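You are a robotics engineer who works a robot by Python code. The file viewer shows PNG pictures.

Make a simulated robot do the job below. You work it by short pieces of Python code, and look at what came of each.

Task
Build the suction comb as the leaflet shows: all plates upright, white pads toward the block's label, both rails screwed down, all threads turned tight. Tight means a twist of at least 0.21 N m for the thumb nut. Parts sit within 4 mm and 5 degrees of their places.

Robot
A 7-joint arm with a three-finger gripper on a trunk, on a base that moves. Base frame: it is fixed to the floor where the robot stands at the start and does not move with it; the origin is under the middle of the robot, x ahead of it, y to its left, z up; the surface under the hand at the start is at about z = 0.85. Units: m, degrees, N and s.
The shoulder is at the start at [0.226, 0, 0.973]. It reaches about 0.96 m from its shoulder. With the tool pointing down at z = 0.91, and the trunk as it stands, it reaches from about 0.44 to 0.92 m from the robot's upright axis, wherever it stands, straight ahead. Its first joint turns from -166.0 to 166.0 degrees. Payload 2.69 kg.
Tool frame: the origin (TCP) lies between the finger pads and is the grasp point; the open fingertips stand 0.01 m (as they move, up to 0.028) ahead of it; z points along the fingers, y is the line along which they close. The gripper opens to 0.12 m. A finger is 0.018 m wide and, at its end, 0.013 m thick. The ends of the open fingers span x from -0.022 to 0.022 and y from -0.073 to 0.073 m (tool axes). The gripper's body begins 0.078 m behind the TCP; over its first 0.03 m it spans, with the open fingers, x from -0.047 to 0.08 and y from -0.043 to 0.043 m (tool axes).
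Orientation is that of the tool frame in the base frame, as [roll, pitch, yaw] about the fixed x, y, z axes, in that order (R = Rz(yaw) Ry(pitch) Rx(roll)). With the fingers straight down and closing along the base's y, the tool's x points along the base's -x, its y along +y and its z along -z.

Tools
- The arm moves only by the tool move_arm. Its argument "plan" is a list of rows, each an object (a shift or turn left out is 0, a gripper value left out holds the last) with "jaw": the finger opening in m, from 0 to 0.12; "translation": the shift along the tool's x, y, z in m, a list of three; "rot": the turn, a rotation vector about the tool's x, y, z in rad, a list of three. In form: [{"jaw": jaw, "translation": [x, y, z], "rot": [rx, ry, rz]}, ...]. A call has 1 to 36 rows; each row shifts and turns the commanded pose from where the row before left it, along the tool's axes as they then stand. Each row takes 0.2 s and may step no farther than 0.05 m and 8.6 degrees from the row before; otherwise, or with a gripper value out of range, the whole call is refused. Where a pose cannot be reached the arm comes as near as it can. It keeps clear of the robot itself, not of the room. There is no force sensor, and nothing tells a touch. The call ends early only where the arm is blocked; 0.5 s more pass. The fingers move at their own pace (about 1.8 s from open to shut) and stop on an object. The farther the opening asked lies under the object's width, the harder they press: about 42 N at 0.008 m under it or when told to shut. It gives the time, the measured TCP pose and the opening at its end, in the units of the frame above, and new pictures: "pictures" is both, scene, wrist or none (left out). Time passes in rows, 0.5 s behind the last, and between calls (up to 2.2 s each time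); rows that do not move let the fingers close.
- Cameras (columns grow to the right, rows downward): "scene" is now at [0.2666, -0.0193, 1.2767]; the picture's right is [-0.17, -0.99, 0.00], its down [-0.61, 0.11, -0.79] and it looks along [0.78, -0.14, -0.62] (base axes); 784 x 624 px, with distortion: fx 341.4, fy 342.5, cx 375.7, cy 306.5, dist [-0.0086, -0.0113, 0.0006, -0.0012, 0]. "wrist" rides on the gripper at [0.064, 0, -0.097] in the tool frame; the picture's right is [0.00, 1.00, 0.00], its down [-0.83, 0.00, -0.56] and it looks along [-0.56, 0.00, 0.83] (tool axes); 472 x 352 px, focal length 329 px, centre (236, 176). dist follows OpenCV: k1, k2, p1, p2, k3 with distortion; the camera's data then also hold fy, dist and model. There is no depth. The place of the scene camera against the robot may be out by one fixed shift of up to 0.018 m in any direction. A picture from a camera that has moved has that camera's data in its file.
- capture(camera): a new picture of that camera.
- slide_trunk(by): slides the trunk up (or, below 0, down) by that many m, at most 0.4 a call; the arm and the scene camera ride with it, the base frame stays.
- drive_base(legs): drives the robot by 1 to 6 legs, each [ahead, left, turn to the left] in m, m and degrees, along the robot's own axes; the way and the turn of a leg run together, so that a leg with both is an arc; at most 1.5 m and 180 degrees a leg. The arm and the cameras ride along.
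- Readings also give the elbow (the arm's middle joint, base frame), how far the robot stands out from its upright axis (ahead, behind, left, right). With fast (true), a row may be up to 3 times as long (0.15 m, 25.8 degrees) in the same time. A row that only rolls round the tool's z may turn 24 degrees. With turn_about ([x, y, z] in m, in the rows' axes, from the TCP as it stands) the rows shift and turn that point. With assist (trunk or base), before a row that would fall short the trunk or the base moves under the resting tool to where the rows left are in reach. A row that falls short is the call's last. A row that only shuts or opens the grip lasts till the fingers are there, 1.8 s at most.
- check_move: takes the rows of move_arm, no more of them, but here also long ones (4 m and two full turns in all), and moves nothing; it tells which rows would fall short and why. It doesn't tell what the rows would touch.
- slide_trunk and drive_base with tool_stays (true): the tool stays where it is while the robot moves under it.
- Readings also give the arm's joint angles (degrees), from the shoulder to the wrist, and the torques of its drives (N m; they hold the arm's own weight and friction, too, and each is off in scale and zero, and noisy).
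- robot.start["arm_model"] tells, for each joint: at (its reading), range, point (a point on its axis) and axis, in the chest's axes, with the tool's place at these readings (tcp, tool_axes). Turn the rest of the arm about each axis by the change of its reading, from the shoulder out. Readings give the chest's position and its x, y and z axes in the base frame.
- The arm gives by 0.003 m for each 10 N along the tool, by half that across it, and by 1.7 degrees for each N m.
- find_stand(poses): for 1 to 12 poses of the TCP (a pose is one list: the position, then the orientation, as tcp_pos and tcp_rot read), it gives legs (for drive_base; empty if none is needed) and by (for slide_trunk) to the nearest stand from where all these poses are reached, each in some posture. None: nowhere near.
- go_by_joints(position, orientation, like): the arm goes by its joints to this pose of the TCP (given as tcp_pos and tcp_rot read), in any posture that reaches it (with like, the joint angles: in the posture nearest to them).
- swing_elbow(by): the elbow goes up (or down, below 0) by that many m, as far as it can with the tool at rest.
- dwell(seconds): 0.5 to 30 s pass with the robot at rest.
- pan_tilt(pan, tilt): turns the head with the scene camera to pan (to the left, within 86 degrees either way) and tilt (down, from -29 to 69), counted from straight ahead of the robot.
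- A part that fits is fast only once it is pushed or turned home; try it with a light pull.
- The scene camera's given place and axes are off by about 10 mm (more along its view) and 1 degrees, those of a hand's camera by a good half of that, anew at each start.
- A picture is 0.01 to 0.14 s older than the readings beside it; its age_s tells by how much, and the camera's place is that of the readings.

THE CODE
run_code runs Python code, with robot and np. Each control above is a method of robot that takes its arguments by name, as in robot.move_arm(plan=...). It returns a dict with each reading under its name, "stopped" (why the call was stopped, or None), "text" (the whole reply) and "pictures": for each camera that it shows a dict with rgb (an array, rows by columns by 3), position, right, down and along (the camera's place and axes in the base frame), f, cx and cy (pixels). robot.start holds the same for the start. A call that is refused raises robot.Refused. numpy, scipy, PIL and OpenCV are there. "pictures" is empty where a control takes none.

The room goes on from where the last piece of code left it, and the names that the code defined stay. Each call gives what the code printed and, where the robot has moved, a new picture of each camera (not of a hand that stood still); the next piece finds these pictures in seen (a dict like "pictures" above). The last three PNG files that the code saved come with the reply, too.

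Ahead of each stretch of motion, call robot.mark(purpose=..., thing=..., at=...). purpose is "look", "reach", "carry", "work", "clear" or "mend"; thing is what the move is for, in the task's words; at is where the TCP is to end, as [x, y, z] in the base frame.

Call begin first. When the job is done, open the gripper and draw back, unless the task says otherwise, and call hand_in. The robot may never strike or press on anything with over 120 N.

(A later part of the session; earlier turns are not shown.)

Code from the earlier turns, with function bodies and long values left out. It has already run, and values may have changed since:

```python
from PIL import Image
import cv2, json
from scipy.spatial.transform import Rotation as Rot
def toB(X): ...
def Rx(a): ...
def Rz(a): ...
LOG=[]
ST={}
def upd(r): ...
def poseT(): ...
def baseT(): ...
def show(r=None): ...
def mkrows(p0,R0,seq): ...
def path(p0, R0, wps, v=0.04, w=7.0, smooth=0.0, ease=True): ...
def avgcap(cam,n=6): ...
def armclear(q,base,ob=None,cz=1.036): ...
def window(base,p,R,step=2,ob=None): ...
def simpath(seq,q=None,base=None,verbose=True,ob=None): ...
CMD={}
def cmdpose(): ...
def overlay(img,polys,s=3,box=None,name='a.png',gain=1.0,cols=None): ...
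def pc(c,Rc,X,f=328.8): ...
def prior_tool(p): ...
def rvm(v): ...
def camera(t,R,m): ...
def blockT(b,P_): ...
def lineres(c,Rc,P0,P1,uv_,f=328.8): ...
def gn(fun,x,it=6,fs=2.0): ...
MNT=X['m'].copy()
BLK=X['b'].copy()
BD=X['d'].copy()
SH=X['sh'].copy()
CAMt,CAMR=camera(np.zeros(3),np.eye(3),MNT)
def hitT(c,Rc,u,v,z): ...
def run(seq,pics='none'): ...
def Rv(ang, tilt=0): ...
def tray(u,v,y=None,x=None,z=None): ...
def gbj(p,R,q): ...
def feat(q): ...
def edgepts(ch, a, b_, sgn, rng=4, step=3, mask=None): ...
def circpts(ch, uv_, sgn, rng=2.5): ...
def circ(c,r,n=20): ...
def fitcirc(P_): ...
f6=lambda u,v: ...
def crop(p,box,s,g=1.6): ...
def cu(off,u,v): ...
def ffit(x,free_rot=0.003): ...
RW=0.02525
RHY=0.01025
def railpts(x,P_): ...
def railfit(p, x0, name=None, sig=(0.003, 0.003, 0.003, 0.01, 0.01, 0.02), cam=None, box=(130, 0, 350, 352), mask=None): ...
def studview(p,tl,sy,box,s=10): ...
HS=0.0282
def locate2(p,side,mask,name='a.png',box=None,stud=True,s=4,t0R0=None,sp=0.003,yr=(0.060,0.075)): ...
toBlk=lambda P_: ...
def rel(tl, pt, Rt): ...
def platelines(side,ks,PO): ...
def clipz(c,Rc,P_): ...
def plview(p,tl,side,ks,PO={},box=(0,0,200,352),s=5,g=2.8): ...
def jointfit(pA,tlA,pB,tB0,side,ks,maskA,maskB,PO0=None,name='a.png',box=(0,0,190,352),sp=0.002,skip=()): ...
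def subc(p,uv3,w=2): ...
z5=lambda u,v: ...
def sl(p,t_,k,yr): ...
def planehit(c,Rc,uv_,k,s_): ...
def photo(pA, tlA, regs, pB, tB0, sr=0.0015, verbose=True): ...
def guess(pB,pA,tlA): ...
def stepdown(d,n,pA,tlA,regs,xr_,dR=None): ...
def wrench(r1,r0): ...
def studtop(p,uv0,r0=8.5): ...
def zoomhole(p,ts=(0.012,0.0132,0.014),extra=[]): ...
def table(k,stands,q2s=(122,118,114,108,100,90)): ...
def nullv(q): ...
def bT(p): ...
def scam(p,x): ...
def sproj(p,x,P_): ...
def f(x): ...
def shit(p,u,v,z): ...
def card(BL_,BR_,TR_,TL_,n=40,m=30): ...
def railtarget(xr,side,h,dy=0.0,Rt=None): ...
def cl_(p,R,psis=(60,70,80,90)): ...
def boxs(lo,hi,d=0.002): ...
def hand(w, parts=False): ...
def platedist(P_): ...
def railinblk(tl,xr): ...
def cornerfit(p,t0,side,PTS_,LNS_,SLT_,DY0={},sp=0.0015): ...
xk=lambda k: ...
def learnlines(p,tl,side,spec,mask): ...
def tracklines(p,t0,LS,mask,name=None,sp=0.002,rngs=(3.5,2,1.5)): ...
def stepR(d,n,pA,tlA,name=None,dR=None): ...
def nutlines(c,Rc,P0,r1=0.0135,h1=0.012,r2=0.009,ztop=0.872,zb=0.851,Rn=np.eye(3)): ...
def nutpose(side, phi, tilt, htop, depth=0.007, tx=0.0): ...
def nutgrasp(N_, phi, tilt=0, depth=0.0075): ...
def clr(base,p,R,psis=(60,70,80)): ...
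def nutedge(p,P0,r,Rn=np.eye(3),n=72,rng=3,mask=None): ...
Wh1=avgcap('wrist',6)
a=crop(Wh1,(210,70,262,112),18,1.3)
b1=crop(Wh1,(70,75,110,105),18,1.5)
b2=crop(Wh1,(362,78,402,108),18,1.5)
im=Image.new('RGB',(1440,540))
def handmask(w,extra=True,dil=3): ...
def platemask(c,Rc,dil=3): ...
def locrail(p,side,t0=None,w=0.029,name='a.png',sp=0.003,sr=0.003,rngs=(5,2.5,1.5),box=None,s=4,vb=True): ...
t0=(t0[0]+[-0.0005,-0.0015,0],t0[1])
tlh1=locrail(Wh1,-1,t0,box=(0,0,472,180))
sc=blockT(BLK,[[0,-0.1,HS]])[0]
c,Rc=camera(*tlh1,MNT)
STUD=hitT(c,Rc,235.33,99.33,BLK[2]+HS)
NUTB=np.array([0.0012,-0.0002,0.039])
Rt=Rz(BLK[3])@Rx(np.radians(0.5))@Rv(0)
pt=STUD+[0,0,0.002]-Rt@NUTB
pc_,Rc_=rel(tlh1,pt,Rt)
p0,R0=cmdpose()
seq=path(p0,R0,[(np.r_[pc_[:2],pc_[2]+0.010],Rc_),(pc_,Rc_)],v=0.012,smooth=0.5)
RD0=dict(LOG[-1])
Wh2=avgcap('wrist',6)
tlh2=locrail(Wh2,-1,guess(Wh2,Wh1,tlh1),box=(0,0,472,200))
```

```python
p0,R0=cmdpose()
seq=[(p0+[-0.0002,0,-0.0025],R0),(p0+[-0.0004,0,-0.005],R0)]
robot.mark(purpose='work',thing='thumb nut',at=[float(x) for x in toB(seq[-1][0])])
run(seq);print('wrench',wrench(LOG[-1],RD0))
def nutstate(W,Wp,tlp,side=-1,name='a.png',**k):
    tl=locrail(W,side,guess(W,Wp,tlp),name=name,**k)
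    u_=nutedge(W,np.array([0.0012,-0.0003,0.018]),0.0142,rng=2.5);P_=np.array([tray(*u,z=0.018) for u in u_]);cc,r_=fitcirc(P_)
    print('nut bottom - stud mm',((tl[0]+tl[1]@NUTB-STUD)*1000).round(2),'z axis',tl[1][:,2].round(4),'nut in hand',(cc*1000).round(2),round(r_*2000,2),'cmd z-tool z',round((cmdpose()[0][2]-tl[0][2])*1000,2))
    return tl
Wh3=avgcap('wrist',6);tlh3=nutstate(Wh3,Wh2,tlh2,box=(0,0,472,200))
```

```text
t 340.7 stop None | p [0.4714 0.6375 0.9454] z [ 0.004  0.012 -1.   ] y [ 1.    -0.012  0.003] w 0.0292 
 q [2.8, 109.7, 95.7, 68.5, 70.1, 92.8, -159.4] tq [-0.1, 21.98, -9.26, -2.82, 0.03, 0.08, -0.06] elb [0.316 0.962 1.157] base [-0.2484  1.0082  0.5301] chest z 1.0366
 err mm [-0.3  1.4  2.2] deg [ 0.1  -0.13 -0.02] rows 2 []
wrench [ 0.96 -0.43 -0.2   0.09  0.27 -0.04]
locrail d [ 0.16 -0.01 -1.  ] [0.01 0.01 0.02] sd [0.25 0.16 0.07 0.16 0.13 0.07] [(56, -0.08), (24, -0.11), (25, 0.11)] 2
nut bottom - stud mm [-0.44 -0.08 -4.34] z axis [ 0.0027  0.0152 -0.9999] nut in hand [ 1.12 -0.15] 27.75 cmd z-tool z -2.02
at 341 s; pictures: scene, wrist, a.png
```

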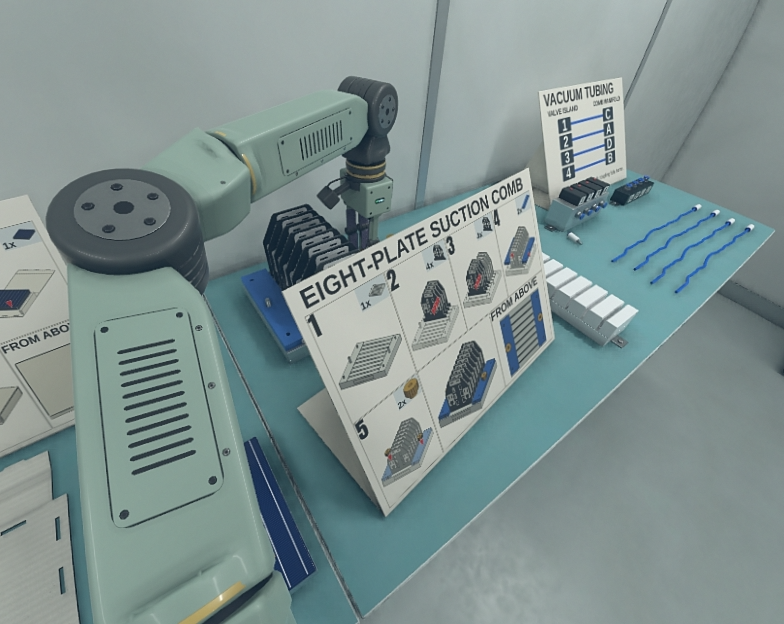

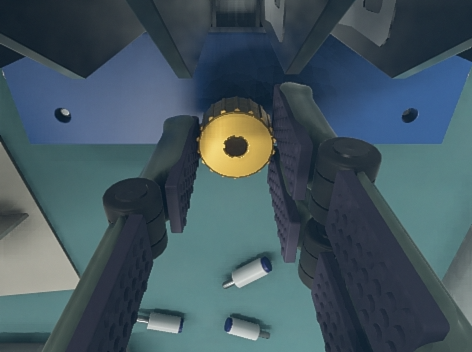

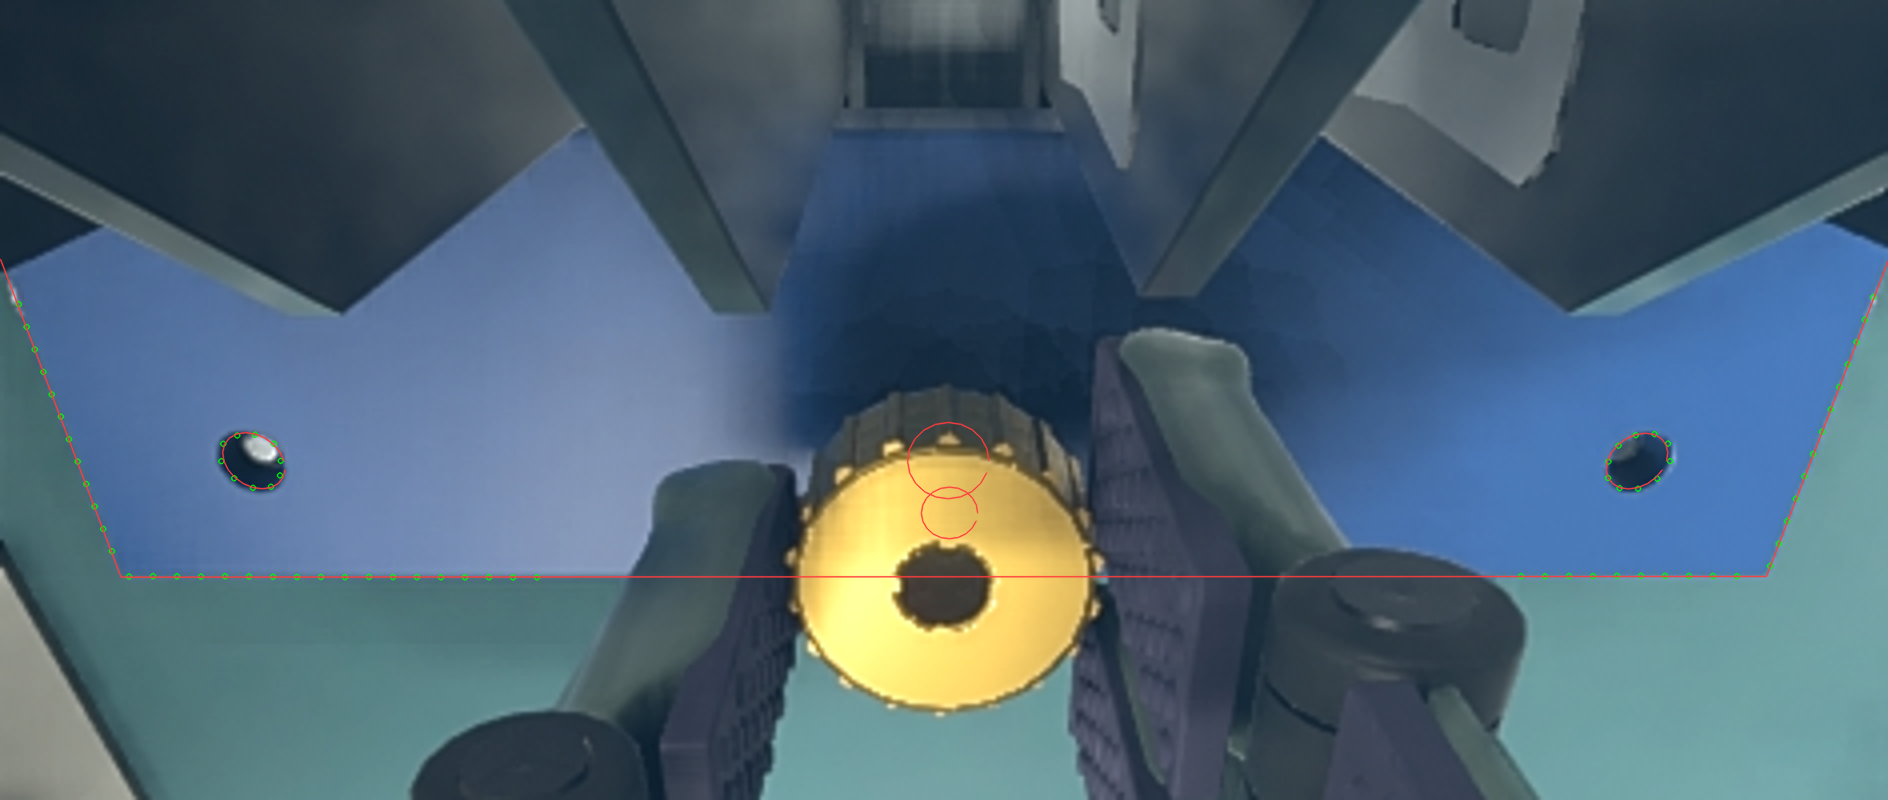

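```python
p0,R0=cmdpose()
seq=[(p0+[0.0002,0,-0.0025],R0),(p0+[0.0004,0,-0.005],R0)]
robot.mark(purpose='work',thing='thumb nut',at=[float(x) for x in toB(seq[-1][0])])
run(seq);print('wrench',wrench(LOG[-1],RD0))
Wh4=avgcap('wrist',6);tlh4=nutstate(Wh4,Wh3,tlh3,box=(0,0,472,200))
```

```text
t 341.3 stop None | p [0.471  0.6378 0.9402] z [ 0.007  0.012 -1.   ] y [ 1.    -0.012  0.007] w 0.0292 
 q [2.7, 109.5, 95.9, 68.8, 70.3, 92.3, -159.5] tq [-0.6, 21.43, -9.02, -2.7, -0.05, 0.47, 0.04] elb [0.317 0.96  1.153] base [-0.2483  1.0081  0.5301] chest z 1.0366
 err mm [-1.1  1.7  2. ] deg [ 0.1  -0.33 -0.03] rows 2 []
wrench [ 1.11 -1.73  0.15  0.07  0.09  0.06]
locrail d [-0.62 -0.41  1.05] [ 0.01  0.01 -0.04] sd [0.24 0.15 0.07 0.16 0.12 0.07] [(56, 0.01), (20, -0.13), (20, 0.09)] 2
nut bottom - stud mm [-0.49 -0.11 -7.96] z axis [ 0.0055  0.0143 -0.9999] nut in hand [ 1.27 -0.27] 28.0 cmd z-tool z -3.39
at 341 s; pictures: scene, wrist, a.png
```

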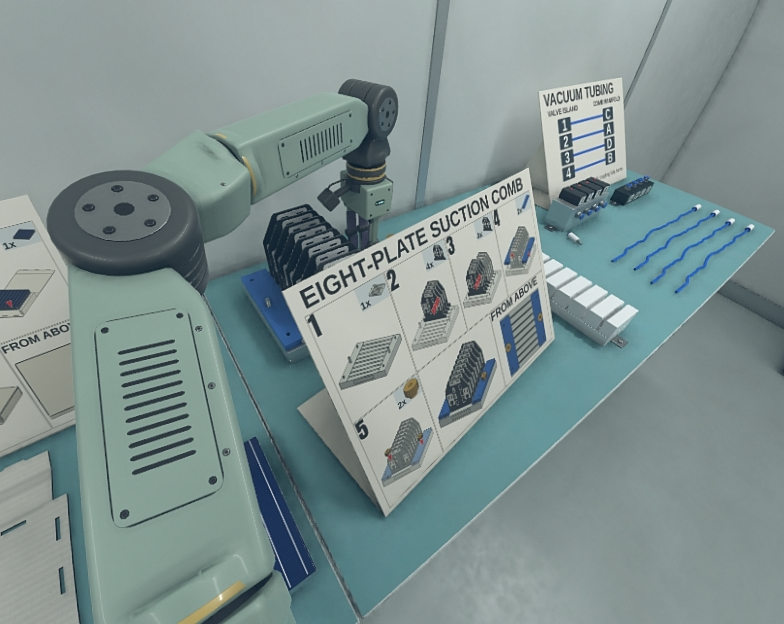

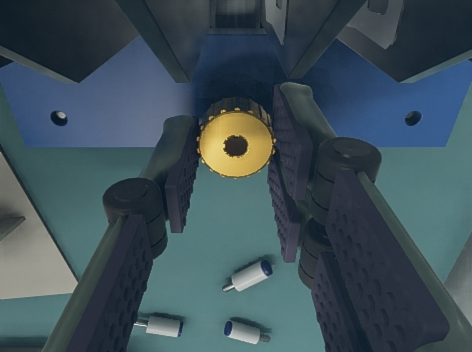

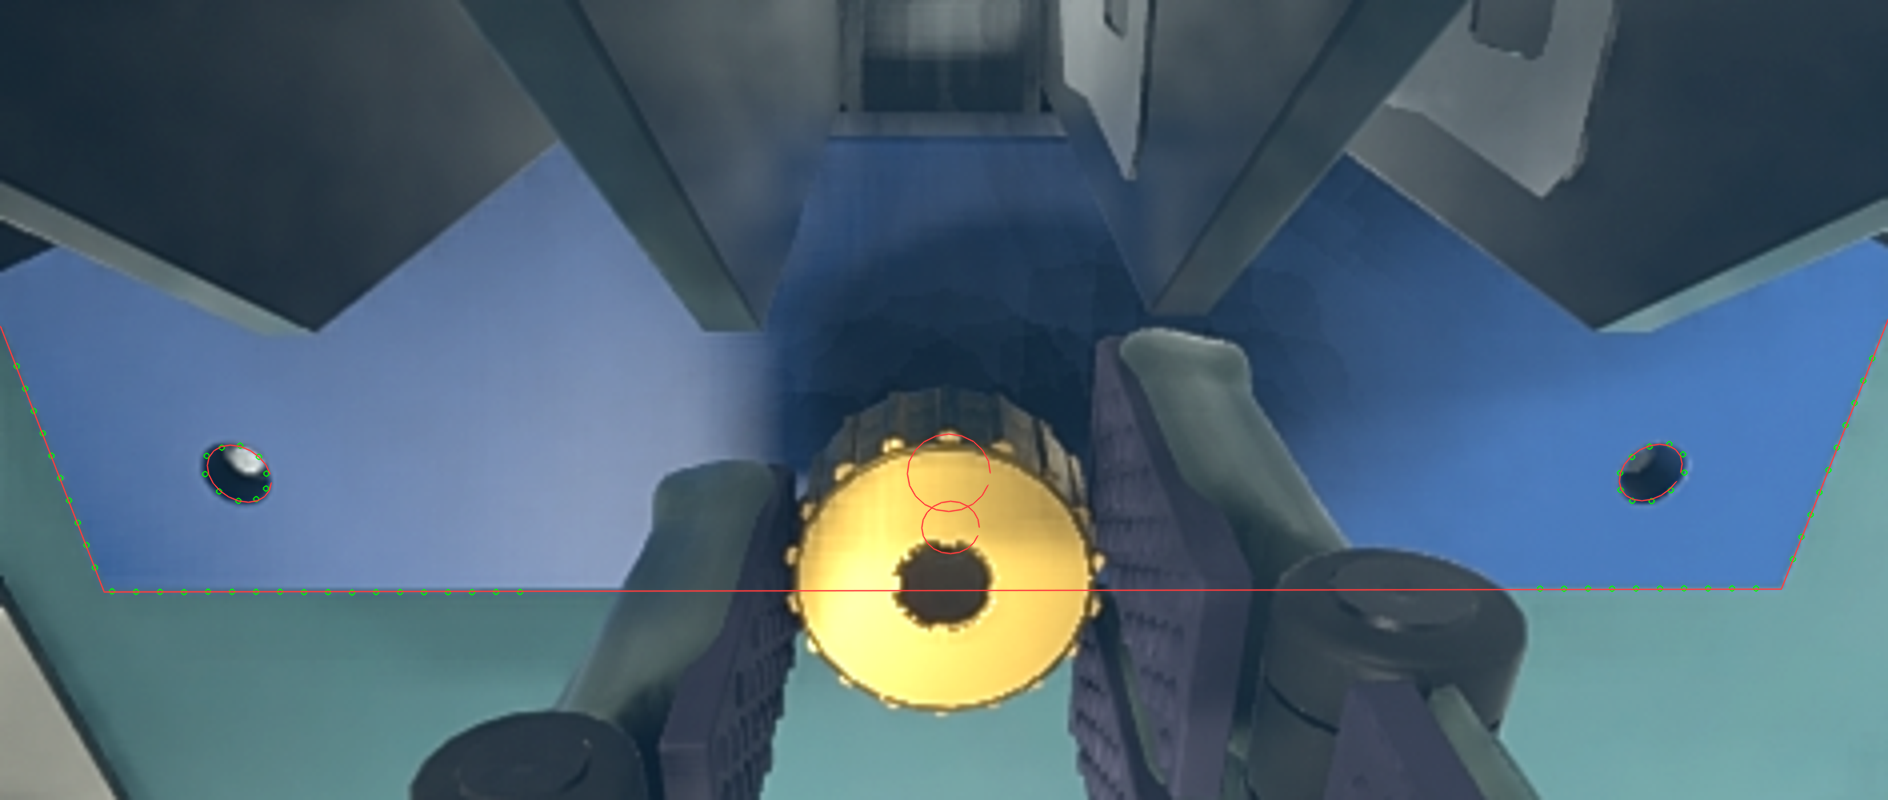

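```python
p0,R0=cmdpose()
seq=[(p0+[0.0002,0,-0.0025],R0)]
robot.mark(purpose='work',thing='thumb nut',at=[float(x) for x in toB(seq[-1][0])])
run(seq);print('wrench',wrench(LOG[-1],RD0))
Wh5=avgcap('wrist',6);tlh5=nutstate(Wh5,Wh4,tlh4,name=None)
im=Image.new('RGB',(1800,600))
for i,W in enumerate((Wh3,Wh4,Wh5)): im.paste(crop(W,(186,88,286,188),6,1.1),(600*i,0))
im.save('a.png')
```

```text
t 341.7 stop None | p [0.471  0.6378 0.9401] z [ 0.007  0.012 -1.   ] y [ 1.    -0.012  0.007] w 0.0292 
 q [2.7, 109.4, 95.9, 68.8, 70.3, 92.3, -159.5] tq [0.35, 17.79, -6.84, -2.39, -0.07, 0.29, 0.02] elb [0.315 0.962 1.154] base [-0.2484  1.0082  0.5301] chest z 1.0368
 err mm [-1.3  1.7  4.4] deg [ 0.1  -0.33 -0.03] rows 1 []
wrench [-2.5   2.99  6.37 -0.89 -0.72  0.03]
locrail d [ 0.25  0.01 -0.25] [-0.    0.04  0.02] sd [0.24 0.15 0.07 0.16 0.12 0.07] [(55, -0.0), (20, -0.12), (21, 0.1)] 2
nut bottom - stud mm [-0.27 -0.07 -8.26] z axis [ 0.0052  0.0142 -0.9999] nut in hand [ 1.22 -0.13] 27.91 cmd z-tool z -5.6
at 342 s; pictures: scene, wrist, a.png
```

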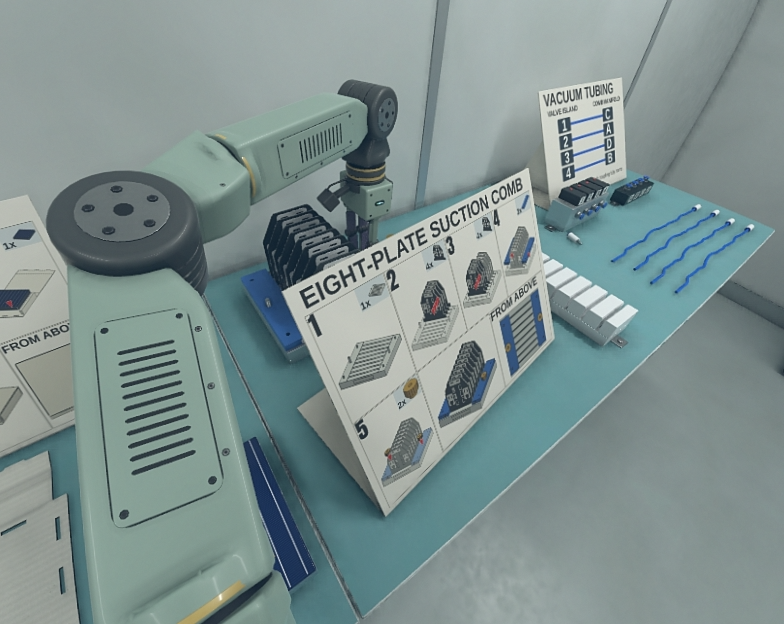

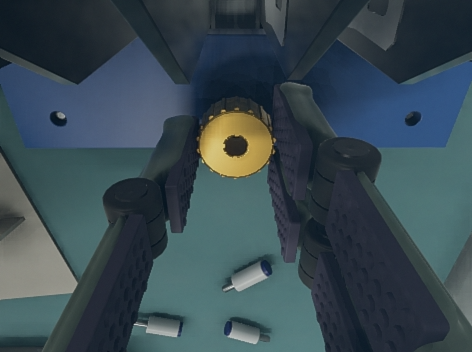

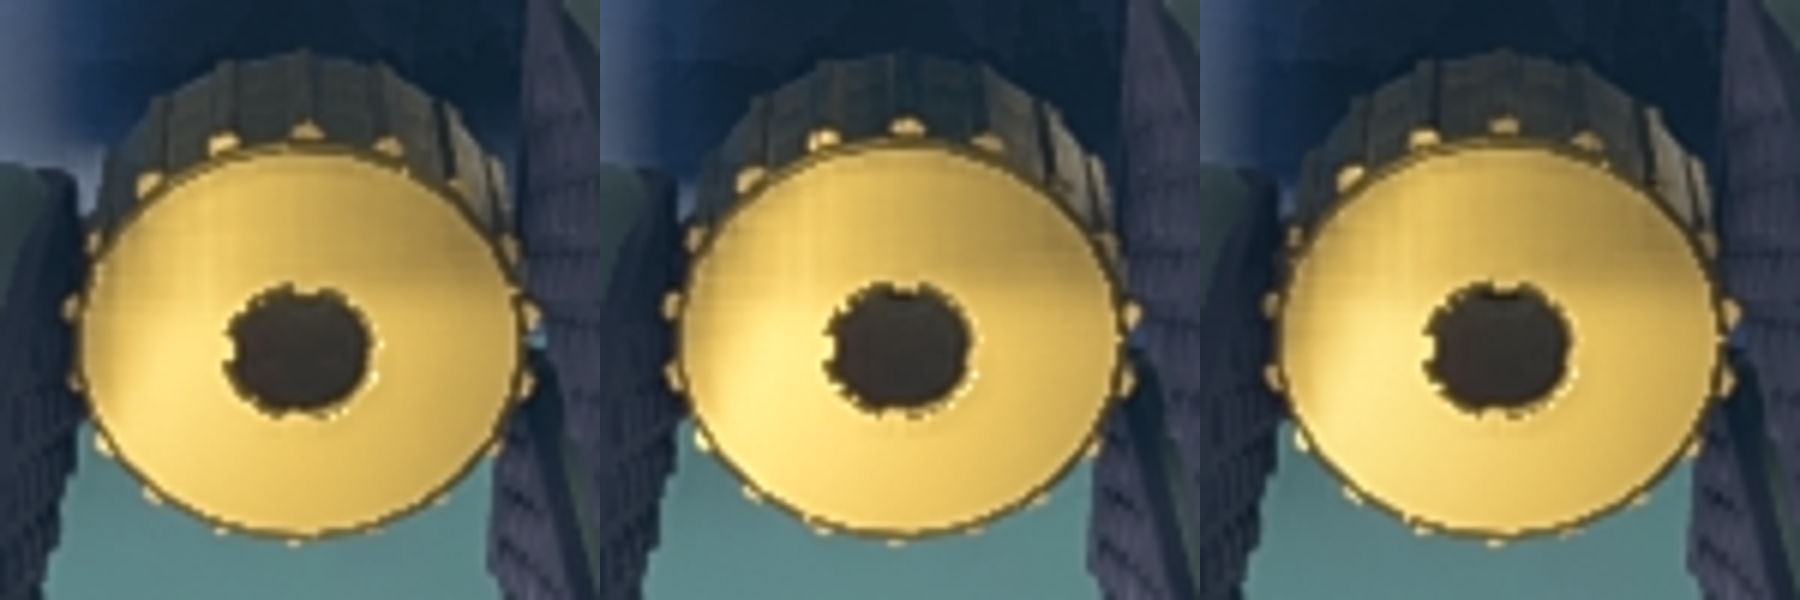

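```python
c,Rc=camera(*tlh5,MNT)
Image.fromarray(plview(Wh5,tlh5,-1,[3,4,5,6],box=(40,0,440,120),s=4,g=2.2)).save('a.png')
def rollseq(p,R,angs,g=np.array([.0008,-.0004,0.])):
    return [(p+R@g-R@Rz(np.radians(a))@g,R@Rz(np.radians(a))) for a in angs]
def tiltabout(p,R,rv,g=np.array([.0008,-.0004,0.022])):
    D=rvm(np.radians(rv));return p+R@g-D@R@g,D@R
for dt in (0,0.7,1.2,1.7):
    p,R=tiltabout(*tlh5,np.array([dt,0,0.]))
    for w in (0.0292,0.035):
        Hp=hand(w,True);A=np.arange(0,241,15)
        print(dt,w,R[:,2].round(3),[round(float(min(platedist(v@s[1].T+s[0]).min() for v in Hp.values()))*1000,1) for s in rollseq(p,R,A)])
Hp=hand(0.0292,True);s=rollseq(*tlh5,[90])[0];P_=Hp['T']@s[1].T+s[0];d=platedist(P_);i=np.argmin(d);print(Hp['T'][i],toBlk(P_[i]))
```

```text
0 0.0292 [ 0.005  0.014 -1.   ] [10.7, 10.8, 10.9, 9.2, 3.3, 4.3, 3.1, 4.9, 3.7, 8.1, 15.7, 20.9, 15.3, 8.8, 3.8, -1.0, 2.1]
0 0.035 [ 0.005  0.014 -1.   ] [10.7, 10.8, 10.9, 8.4, 1.0, 1.6, 0.6, 2.2, 1.1, 7.7, 13.2, 19.9, 15.2, 7.1, 3.8, -1.5, -0.0]
0.7 0.0292 [ 0.005  0.026 -1.   ] [11.5, 11.6, 11.7, 9.6, 3.9, 4.8, 3.7, 5.4, 4.2, 8.6, 16.2, 21.5, 15.8, 9.3, 4.3, -0.7, 2.8]
0.7 0.035 [ 0.005  0.026 -1.   ] [11.5, 11.6, 11.7, 8.9, 1.7, 2.3, 1.2, 2.8, 1.8, 8.2, 13.8, 20.5, 15.7, 7.6, 4.2, -1.5, 0.7]
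1.2 0.0292 [ 0.005  0.035 -0.999] [12.0, 12.1, 12.2, 9.9, 4.3, 5.3, 4.2, 5.8, 4.7, 9.0, 16.6, 21.5, 15.7, 9.6, 4.4, -0.7, 3.3]
1.2 0.035 [ 0.005  0.035 -0.999] [12.0, 12.1, 12.2, 9.2, 2.2, 2.8, 1.7, 3.2, 2.3, 8.5, 14.2, 20.9, 15.7, 8.0, 4.3, -1.5, 1.1]
1.7 0.0292 [ 0.005  0.044 -0.999] [12.6, 12.6, 12.8, 10.3, 4.8, 5.7, 4.7, 6.2, 5.2, 9.4, 16.8, 21.4, 15.7, 10.0, 4.3, -0.2, 3.6]
1.7 0.035 [ 0.005  0.044 -0.999] [12.6, 12.6, 12.8, 9.6, 2.7, 3.3, 2.2, 3.7, 2.9, 8.8, 14.6, 21.3, 15.6, 8.4, 4.3, -1.5, 1.2]
[-0.0082 -0.0357 -0.0235] [[-0.01   -0.0656  0.0829]]
at 342 s; pictures: a.png
```

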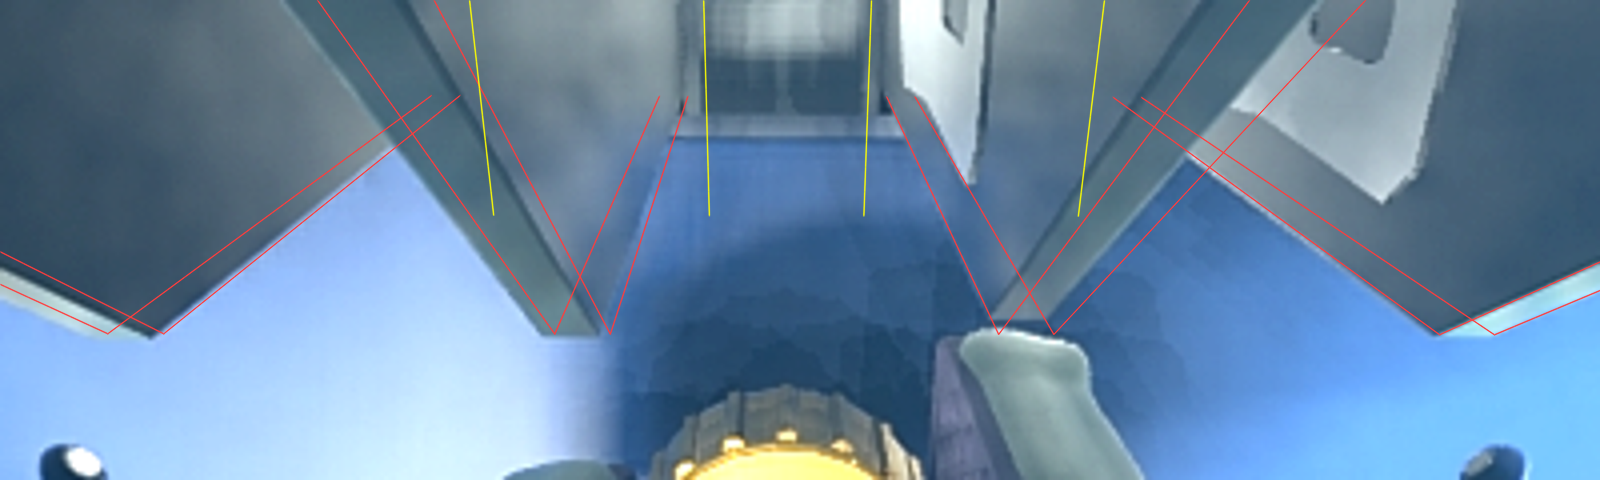

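```python
def roll(deg,step=24.0,pre=[]):
    n=int(np.ceil(abs(deg)/step-1e-9));a=np.radians(deg/n)*0.9999
    r=upd(robot.move_arm(plan=pre+[{'rot':[0.,0.,float(a)]}]*n,pictures='none'));CMD['R']=CMD['R']@Rz(a*n);show();p,R=poseT()
    print(' err mm',((p-CMD['p'])*1000).round(1),'deg',np.degrees(Rot.from_matrix(R@CMD['R'].T).as_rotvec()).round(2),r['text'].split('head pan')[1].split('\n')[1:],'wrench',wrench(LOG[-1],RD0))
    return r
robot.mark(purpose='work',thing='thumb nut',at=[float(x) for x in toB(cmdpose()[0])])
roll(48,16)
Wh6=avgcap('wrist',6);tlh6=nutstate(Wh6,Wh5,tlh5,name='a.png',s=3)
```

```text
t 342.8 stop None | p [0.4709 0.6372 0.9407] z [ 0.006  0.014 -1.   ] y [ 0.662 -0.75  -0.007] w 0.0292 
 q [2.5, 107.2, 92.7, 68.9, 73.5, 94.4, -112.4] tq [0.55, 18.14, -7.63, -2.57, 0.24, -0.39, 0.04] elb [0.323 0.961 1.14 ] base [-0.2484  1.0082  0.5301] chest z 1.0367
 err mm [-1.3  1.1  5. ] deg [ 0.23 -0.26  0.07] [] wrench [-3.81  4.34  5.25 -0.67 -0.5   0.05]
locrail d [1.11 0.77 1.18] [0.   0.02 0.14] sd [0.6  0.19 0.31 0.17 0.16 0.12] [(48, -0.0), (5, 0.0), (4, -0.01)] 0
nut bottom - stud mm [ 1.2   0.67 -7.32] z axis [ 0.004   0.0164 -0.9999] nut in hand [ 1.12 -0.3 ] 28.32 cmd z-tool z -6.54
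at 343 s; pictures: scene, wrist, a.png
```

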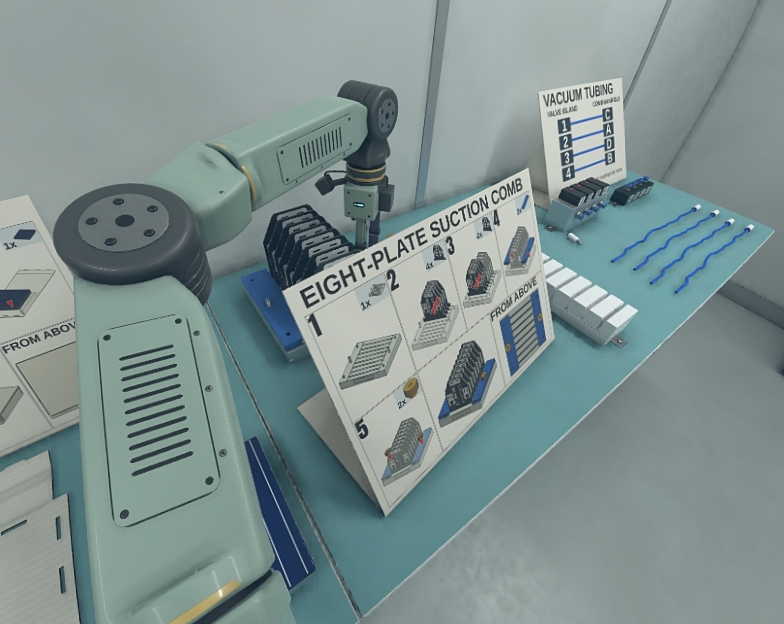

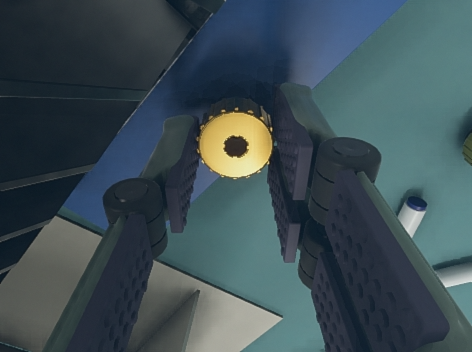

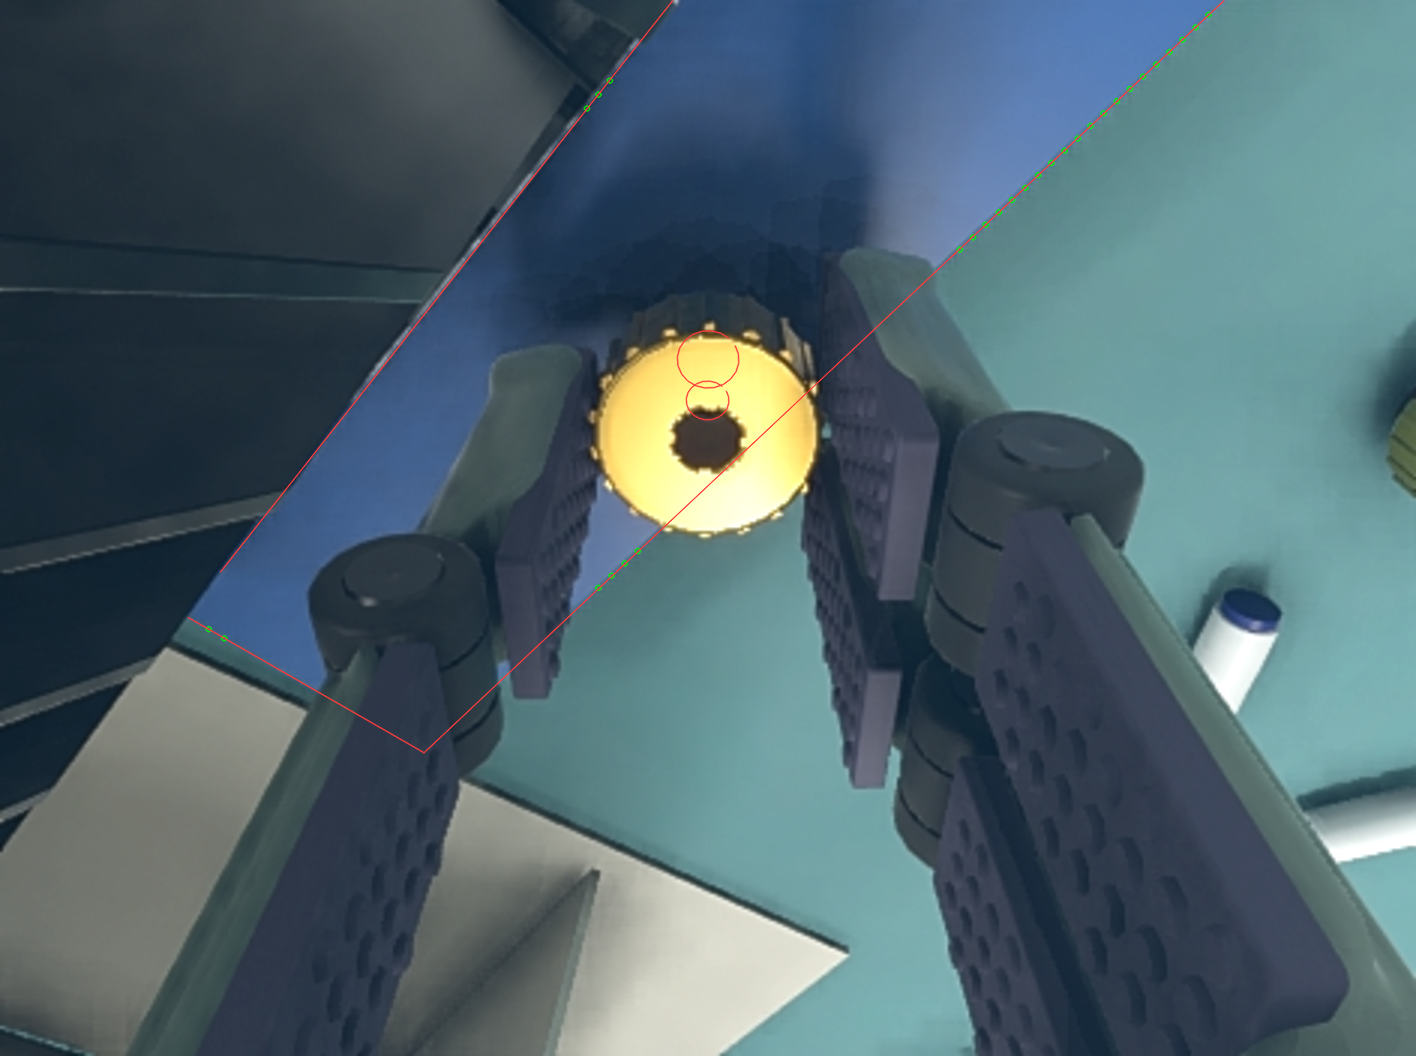

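```python
print('now',armclear(ST['q'],baseT()))
qprev=np.array([2.7, 109.4, 95.9, 68.8, 70.3, 92.3, -159.5]);print('before',armclear(qprev,baseT()))
p0,R0=cmdpose();Rp=R0@Rz(-np.radians(48))
simpath([(p0,Rp@Rz(np.radians(a))) for a in range(0,49,16)],q=qprev)
print()
simpath([(p0,R0@Rz(np.radians(a))) for a in range(0,161,20)])
for ps,q in window(baseT(),p0,R0,5):
    if q[5]>0: print(round(ps),q.round(0),armclear(q,baseT())[0].round(3),armclear(q,baseT())[1].round(3))
```

```text
now (array([0.044 , 0.0578, 0.053 , 0.1333]), array([0.3191, 0.9632, 1.1409]))
before (array([0.044 , 0.0578, 0.0531, 0.1335]), array([0.3153, 0.9623, 1.1522]))
0 [0.472 0.636 0.936] [   3.  109.   96.   68.   71.   92. -159.] err 0.0000 E [0.316 0.959 1.149] [0.041 0.055 0.052 0.137]
1 [0.472 0.636 0.936] [   3.  108.   95.   68.   72.   93. -143.] err 0.0000 E [0.317 0.96  1.145] [0.041 0.055 0.052 0.137]
2 [0.472 0.636 0.936] [   3.  107.   94.   68.   73.   94. -128.] err 0.0000 E [0.319 0.96  1.141] [0.041 0.055 0.052 0.137]
3 [0.472 0.636 0.936] [   3.  107.   93.   68.   74.   94. -112.] err 0.0000 E [0.32  0.96  1.137] [0.041 0.055 0.052 0.137]

0 [0.472 0.636 0.936] [   3.  107.   93.   68.   74.   94. -112.] err 0.0000 E [0.32  0.96  1.138] [0.041 0.055 0.052 0.137]
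1 [0.472 0.636 0.936] [  3. 106.  92.  68.  75.  95. -92.] err 0.0000 E [0.321 0.96  1.133] [0.042 0.055 0.052 0.137]
2 [0.472 0.636 0.936] [  3. 105.  90.  68.  76.  96. -72.] err 0.0000 E [0.322 0.96  1.129] [0.042 0.055 0.052 0.137]
3 [0.472 0.636 0.936] [  3. 104.  89.  68.  77.  96. -52.] err 0.0000 E [0.323 0.96  1.125] [0.042 0.056 0.052 0.137]
4 [0.472 0.636 0.936] [  3. 104.  88.  68.  78.  97. -32.] err 0.0000 E [0.324 0.96  1.122] [0.042 0.056 0.053 0.137]
5 [0.472 0.636 0.936] [  3. 103.  87.  68.  79.  98. -13.] err 0.0000 E [0.325 0.96  1.118] [0.043 0.056 0.053 0.137]
6 [0.472 0.636 0.936] [  3. 102.  87.  68.  80.  98.   7.] err 0.0000 E [0.325 0.96  1.115] [0.043 0.056 0.053 0.137]
7 [0.472 0.636 0.936] [  3. 102.  86.  68.  81.  99.  27.] err 0.0000 E [0.326 0.96  1.112] [0.043 0.056 0.054 0.137]
8 [0.472 0.636 0.936] [  3. 101.  85.  68.  82.  99.  47.] err 0.0000 E [0.327 0.959 1.11 ] [0.044 0.057 0.054 0.137]
50 [   8.  122.  118.   68.   50.   80. -104.] [0.05  0.061 0.06  0.137] [0.285 0.941 1.211]
55 [   6.  119.  113.   68.   54.   83. -106.] [0.047 0.059 0.057 0.137] [0.292 0.946 1.2  ]
60 [   5.  117.  109.   68.   59.   85. -108.] [0.044 0.057 0.055 0.137] [0.299 0.951 1.187]
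65 [   4.  114.  104.   68.   63.   87. -109.] [0.043 0.056 0.053 0.137] [0.306 0.955 1.174]
70 [   4.  111.  100.   68.   67.   90. -110.] [0.042 0.055 0.052 0.137] [0.312 0.958 1.161]
75 [   3.  108.   96.   68.   71.   93. -111.] [0.041 0.055 0.052 0.137] [0.317 0.959 1.147]
80 [   3.  106.   91.   68.   75.   95. -112.] [0.041 0.055 0.052 0.137] [0.321 0.96  1.133]
85 [   3.  103.   87.   68.   79.   98. -113.] [0.043 0.056 0.053 0.137] [0.325 0.96  1.118]
90 [   3.  100.   83.   68.   83.  101. -113.] [0.044 0.057 0.055 0.137] [0.328 0.958 1.104]
95 [   4.   97.   79.   68.   87.  103. -113.] [0.044 0.059 0.057 0.137] [0.33  0.956 1.089]
100 [   4.   95.   75.   68.   92.  106. -113.] [0.044 0.061 0.06  0.137] [0.331 0.952 1.074]
105 [   5.   92.   71.   68.   96.  109. -113.] [0.042 0.063 0.063 0.137] [0.332 0.948 1.06 ]
110 [   6.   89.   67.   68.  100.  112. -113.] [0.04  0.066 0.067 0.137] [0.331 0.943 1.046]
115 [   7.   87.   62.   68.  105.  115. -112.] [0.037 0.07  0.07  0.137] [0.33  0.936 1.033]
at 343 s; pictures: none, as the robot has not moved
```

```python
robot.mark(purpose='work',thing='thumb nut',at=[float(x) for x in toB(cmdpose()[0])])
roll(152,22)
Wh7=avgcap('wrist',6);tlh7=nutstate(Wh7,Wh6,tlh6,name='a.png',s=3)
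```

```text
t 344.5 stop None | p [0.4722 0.6385 0.9397] z [ 0.009  0.014 -1.   ] y [-0.938  0.346 -0.003] w 0.0292 
 q [2.5, 102.2, 85.4, 69.0, 80.8, 99.2, 38.3] tq [1.56, 18.32, -8.25, -0.96, -0.26, -0.68, 0.05] elb [0.331 0.964 1.115] base [-0.2483  1.0081  0.5301] chest z 1.0367
 err mm [-0.   2.4  4. ] deg [ 0.18 -0.43  0.35] [] wrench [-1.14  4.26  6.39 -0.16 -0.31  0.07]
locrail d [-2.54  0.72 -1.69] [0.02 0.05 0.68] sd [0.22 0.14 0.12 0.15 0.12 0.07] [(141, -0.25), (28, 0.2), (27, 0.11)] 2
nut bottom - stud mm [ 0.49 -0.01 -9.32] z axis [ 0.0055  0.0161 -0.9999] nut in hand [ 0.79 -0.03] 29.09 cmd z-tool z -4.58
at 345 s; pictures: scene, wrist, a.png
```

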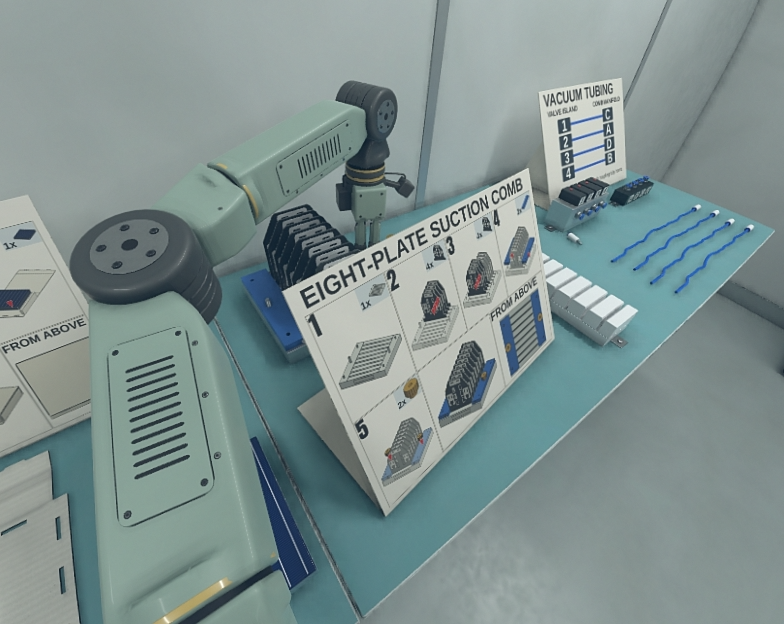

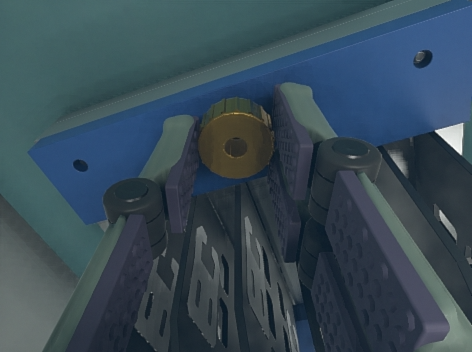

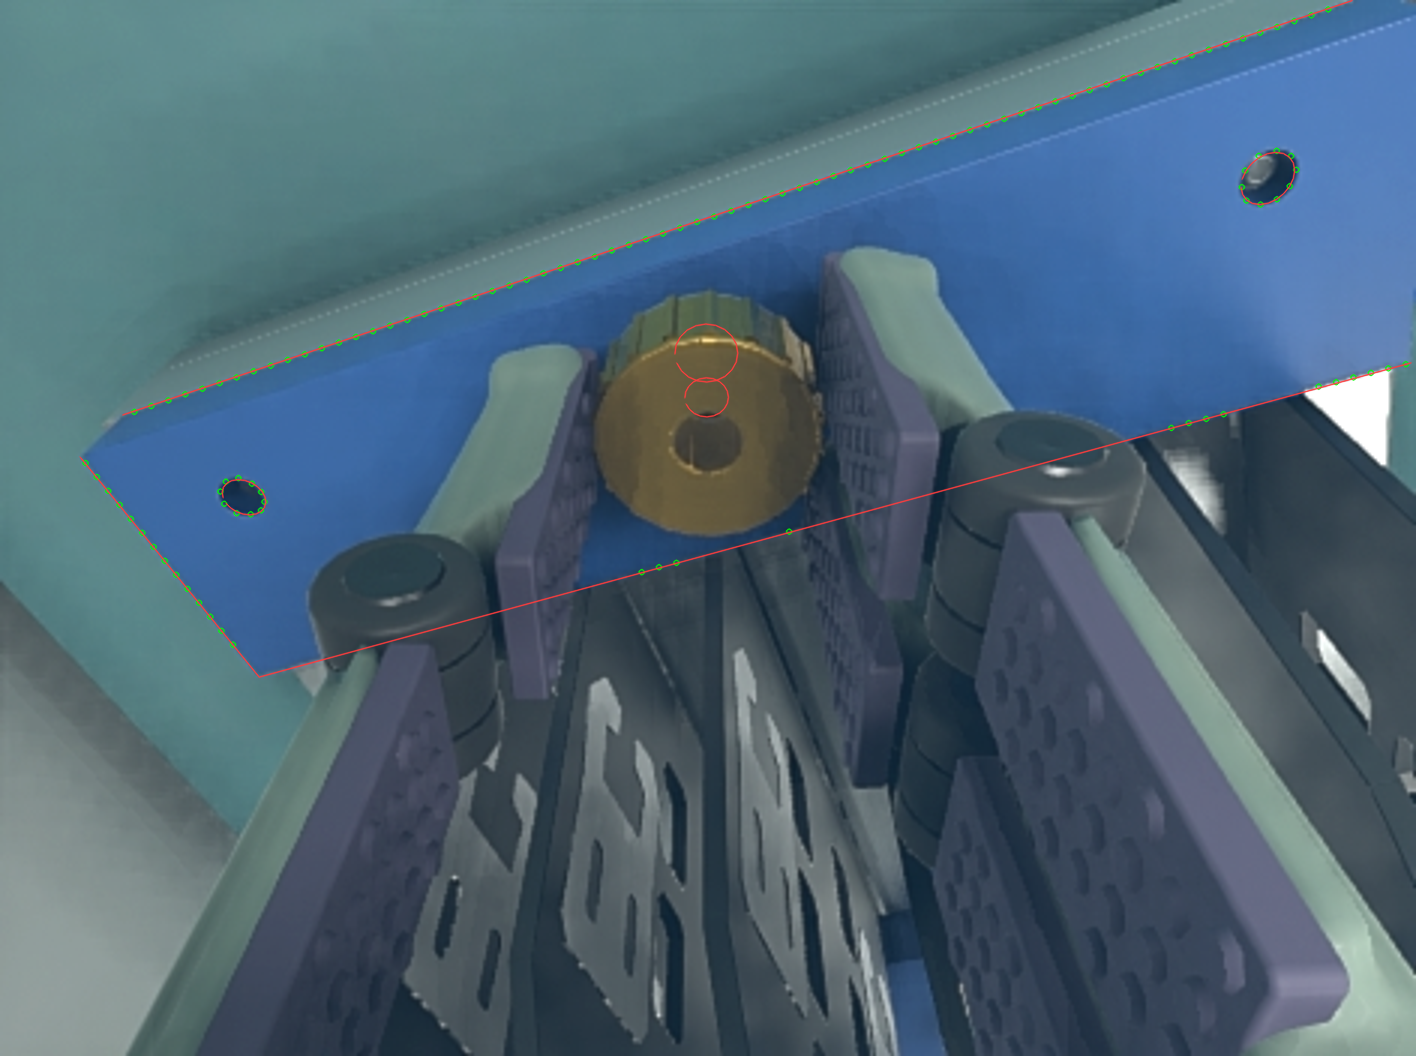

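```python
def back(deg,lift=0.014,down=0.0135,unload=0.002,w=0.037,dxy=(0,0),tilt=None,out=(0,0)):
    p0,R0=cmdpose();n=int(np.ceil(abs(deg)/24-1e-9));a=-np.radians(deg/n)*0.9999;R1=R0@Rz(a*n)
    s1=[(p0+[0,0,unload],R0,w)];pu=p0+[out[0],out[1],unload+lift]
    R2=R1 if tilt is None else tilt@R1
    pe=p0+[dxy[0],dxy[1],unload+lift-down]
    rows=mkrows(p0,R0,s1)+[{'jaw':w}]+mkrows(s1[0][0],R0,[(pu,R0)])+[{'rot':[0.,0.,float(a)]}]*n+mkrows(pu,R1,[(pe+[0,0,0.004],R2),(pe,R2)])
    r=upd(robot.move_arm(plan=rows,pictures='none'));CMD['p'],CMD['R']=pe,R2;show();p,R=poseT()
    print(' err mm',((p-CMD['p'])*1000).round(1),'deg',np.degrees(Rot.from_matrix(R@CMD['R'].T).as_rotvec()).round(2),r['text'].split('head pan')[1].split('\n')[1:],'wrench',wrench(LOG[-1],RD0))
Hp=hand(0.037,True)
pp=tlh7[0]+[0,-0.001,0.0135]
print([round(float(min(platedist(v@s[1].T+s[0]).min() for v in Hp.values()))*1000,1) for s in rollseq(pp,tlh7[1],-np.arange(0,201,10))])
for dz in (0,-0.005):
  for k in ('cam','palm','box','F1','F2'):
    print(dz,k,[round(float(platedist(Hp[k]@s[1].T+s[0]).min())*1000,1) for s in rollseq(tlh7[0]+[0,0,dz],tlh7[1],-np.arange(0,201,20))])
```

```text
[9.4, 12.8, 16.6, 21.8, 19.8, 16.6, 11.4, 7.7, 6.5, 7.1, 7.0, 6.2, 7.1, 6.8, 6.6, 8.2, 12.1, 17.0, 20.5, 20.8, 15.5]
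0 cam [97.7, 104.5, 97.2, 85.8, 71.5, 55.9, 34.6, 13.0, 10.0, 9.9, 9.7]
0 palm [23.4, 33.8, 23.4, 16.5, 16.0, 21.8, 21.1, 16.5, 16.8, 23.7, 33.8]
0 box [23.8, 26.1, 24.4, 23.6, 30.0, 42.3, 53.3, 64.2, 75.7, 86.5, 94.6]
0 F1 [28.5, 41.2, 47.5, 52.4, 55.6, 56.9, 52.0, 42.2, 32.2, 24.0, 14.0]
0 F2 [5.5, 15.2, 25.0, 33.3, 43.3, 53.1, 57.2, 55.3, 51.9, 47.0, 40.0]
-0.005 cam [95.2, 102.0, 94.6, 83.3, 68.9, 53.4, 32.1, 10.8, 5.0, 4.9, 4.8]
-0.005 palm [20.9, 31.2, 20.9, 14.0, 13.6, 19.3, 18.6, 14.2, 14.3, 21.2, 31.2]
-0.005 box [19.2, 23.6, 19.9, 20.5, 27.5, 39.8, 50.8, 61.7, 73.2, 84.0, 92.1]
-0.005 F1 [28.5, 41.2, 47.5, 52.4, 55.6, 56.9, 52.0, 42.2, 32.2, 24.0, 14.0]
-0.005 F2 [5.1, 15.2, 25.0, 33.3, 43.3, 53.1, 57.2, 55.3, 51.9, 47.0, 40.0]
at 345 s; pictures: none, as the robot has not moved
```

```python
robot.mark(purpose='work',thing='thumb nut',at=[float(x) for x in toB(cmdpose()[0]+[0,0,0.0025])])
back(200,out=(0,-0.001),dxy=(0,0))
def nutloc(W,tl,side=-1,h0=None,name='a.png',r0=0.0139):
    # nut top height from its top circle, the nut being on the stud's axis
    c,Rc=camera(*tl,MNT);ch=W['rgb'][...,0].astype(float);h=h0
    for rng in (4,2.5,2):
        P0=np.r_[STUD[:2],BLK[2]+h];u_=circpts(ch,pc(c,Rc,circ(P0,r0,72)),-1,rng)
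        def f(x):
            P_=np.array([hitT(c,Rc,*u,BLK[2]+x[2]) for u in u_]);return np.r_[(np.linalg.norm(P_[:,:2]-STUD[:2]-x[:2],axis=1)-x[3])/0.0004,x[:2]/0.0002,(x[3]-r0)/0.0003]
        x,C_,rr=gn(f,np.array([0,0,h,r0]),4,1.0);h=x[2]
    nt=tl[1].T@(np.r_[STUD[:2],BLK[2]+h]-tl[0])
    print('nut top h mm',round(h*1000,2),'off',(x[:2]*1000).round(2),'D',round(x[3]*2000,2),'in tool',(nt*1000).round(2))
    if name: overlay(W['rgb'],[[u] for u in u_[::2]]+[pc(c,Rc,circ(np.r_[STUD[:2]+x[:2],BLK[2]+h],x[3],40))],6,(150,70,330,210),name,1.1,[(0,255,0)]*len(u_[::2])+[(255,60,60)])
    return h,nt
print('before turning:');nutloc(Wh5,tlh5,h0=0.041,name=None);nutloc(Wh4,tlh4,h0=0.041,name=None)
Wk1=avgcap('wrist',6);tlk1=locrail(Wk1,-1,guess(Wk1,Wh5,tlh5),w=0.037,name=None);print(tlk1[1][:,2].round(4),(tlk1[0]-cmdpose()[0]).round(4));nutloc(Wk1,tlk1,h0=0.040)
```

```text
t 347.8 stop None | p [0.4715 0.6364 0.9395] z [ 0.004  0.009 -1.   ] y [ 1.    -0.01   0.003] w 0.0374 
 q [2.7, 110.1, 96.9, 68.9, 69.2, 91.5, -159.5] tq [-0.19, 21.0, -9.19, -3.05, 0.04, 0.03, -0.05] elb [0.316 0.963 1.157] base [-0.2484  1.0082  0.5301] chest z 1.0365
 err mm [-0.7  0.3  1.3] deg [-0.1  -0.13  0.08] [] wrench [ 0.02  0.13  0.7   0.02  0.05 -0.03]
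before turning:
nut top h mm 41.47 off [-0.23 -0.01] D 27.57 in tool [ 1.58  0.18 17.48]
nut top h mm 41.81 off [-0.44 -0.01] D 27.49 in tool [ 1.62  0.4  17.43]
locrail d [0.44 0.55 0.42] [-0.01 -0.02 -0.01] sd [0.24 0.15 0.07 0.16 0.12 0.07] [(48, -0.02), (18, -0.13), (19, 0.12)] 2
[ 0.0017  0.0109 -0.9999] [-0.0014 -0.0002  0.0027]
nut top h mm 40.73 off [-0.05 -0.01] D 27.61 in tool [ 2.48  0.08 17.84]
at 348 s; pictures: scene, wrist, a.png
```

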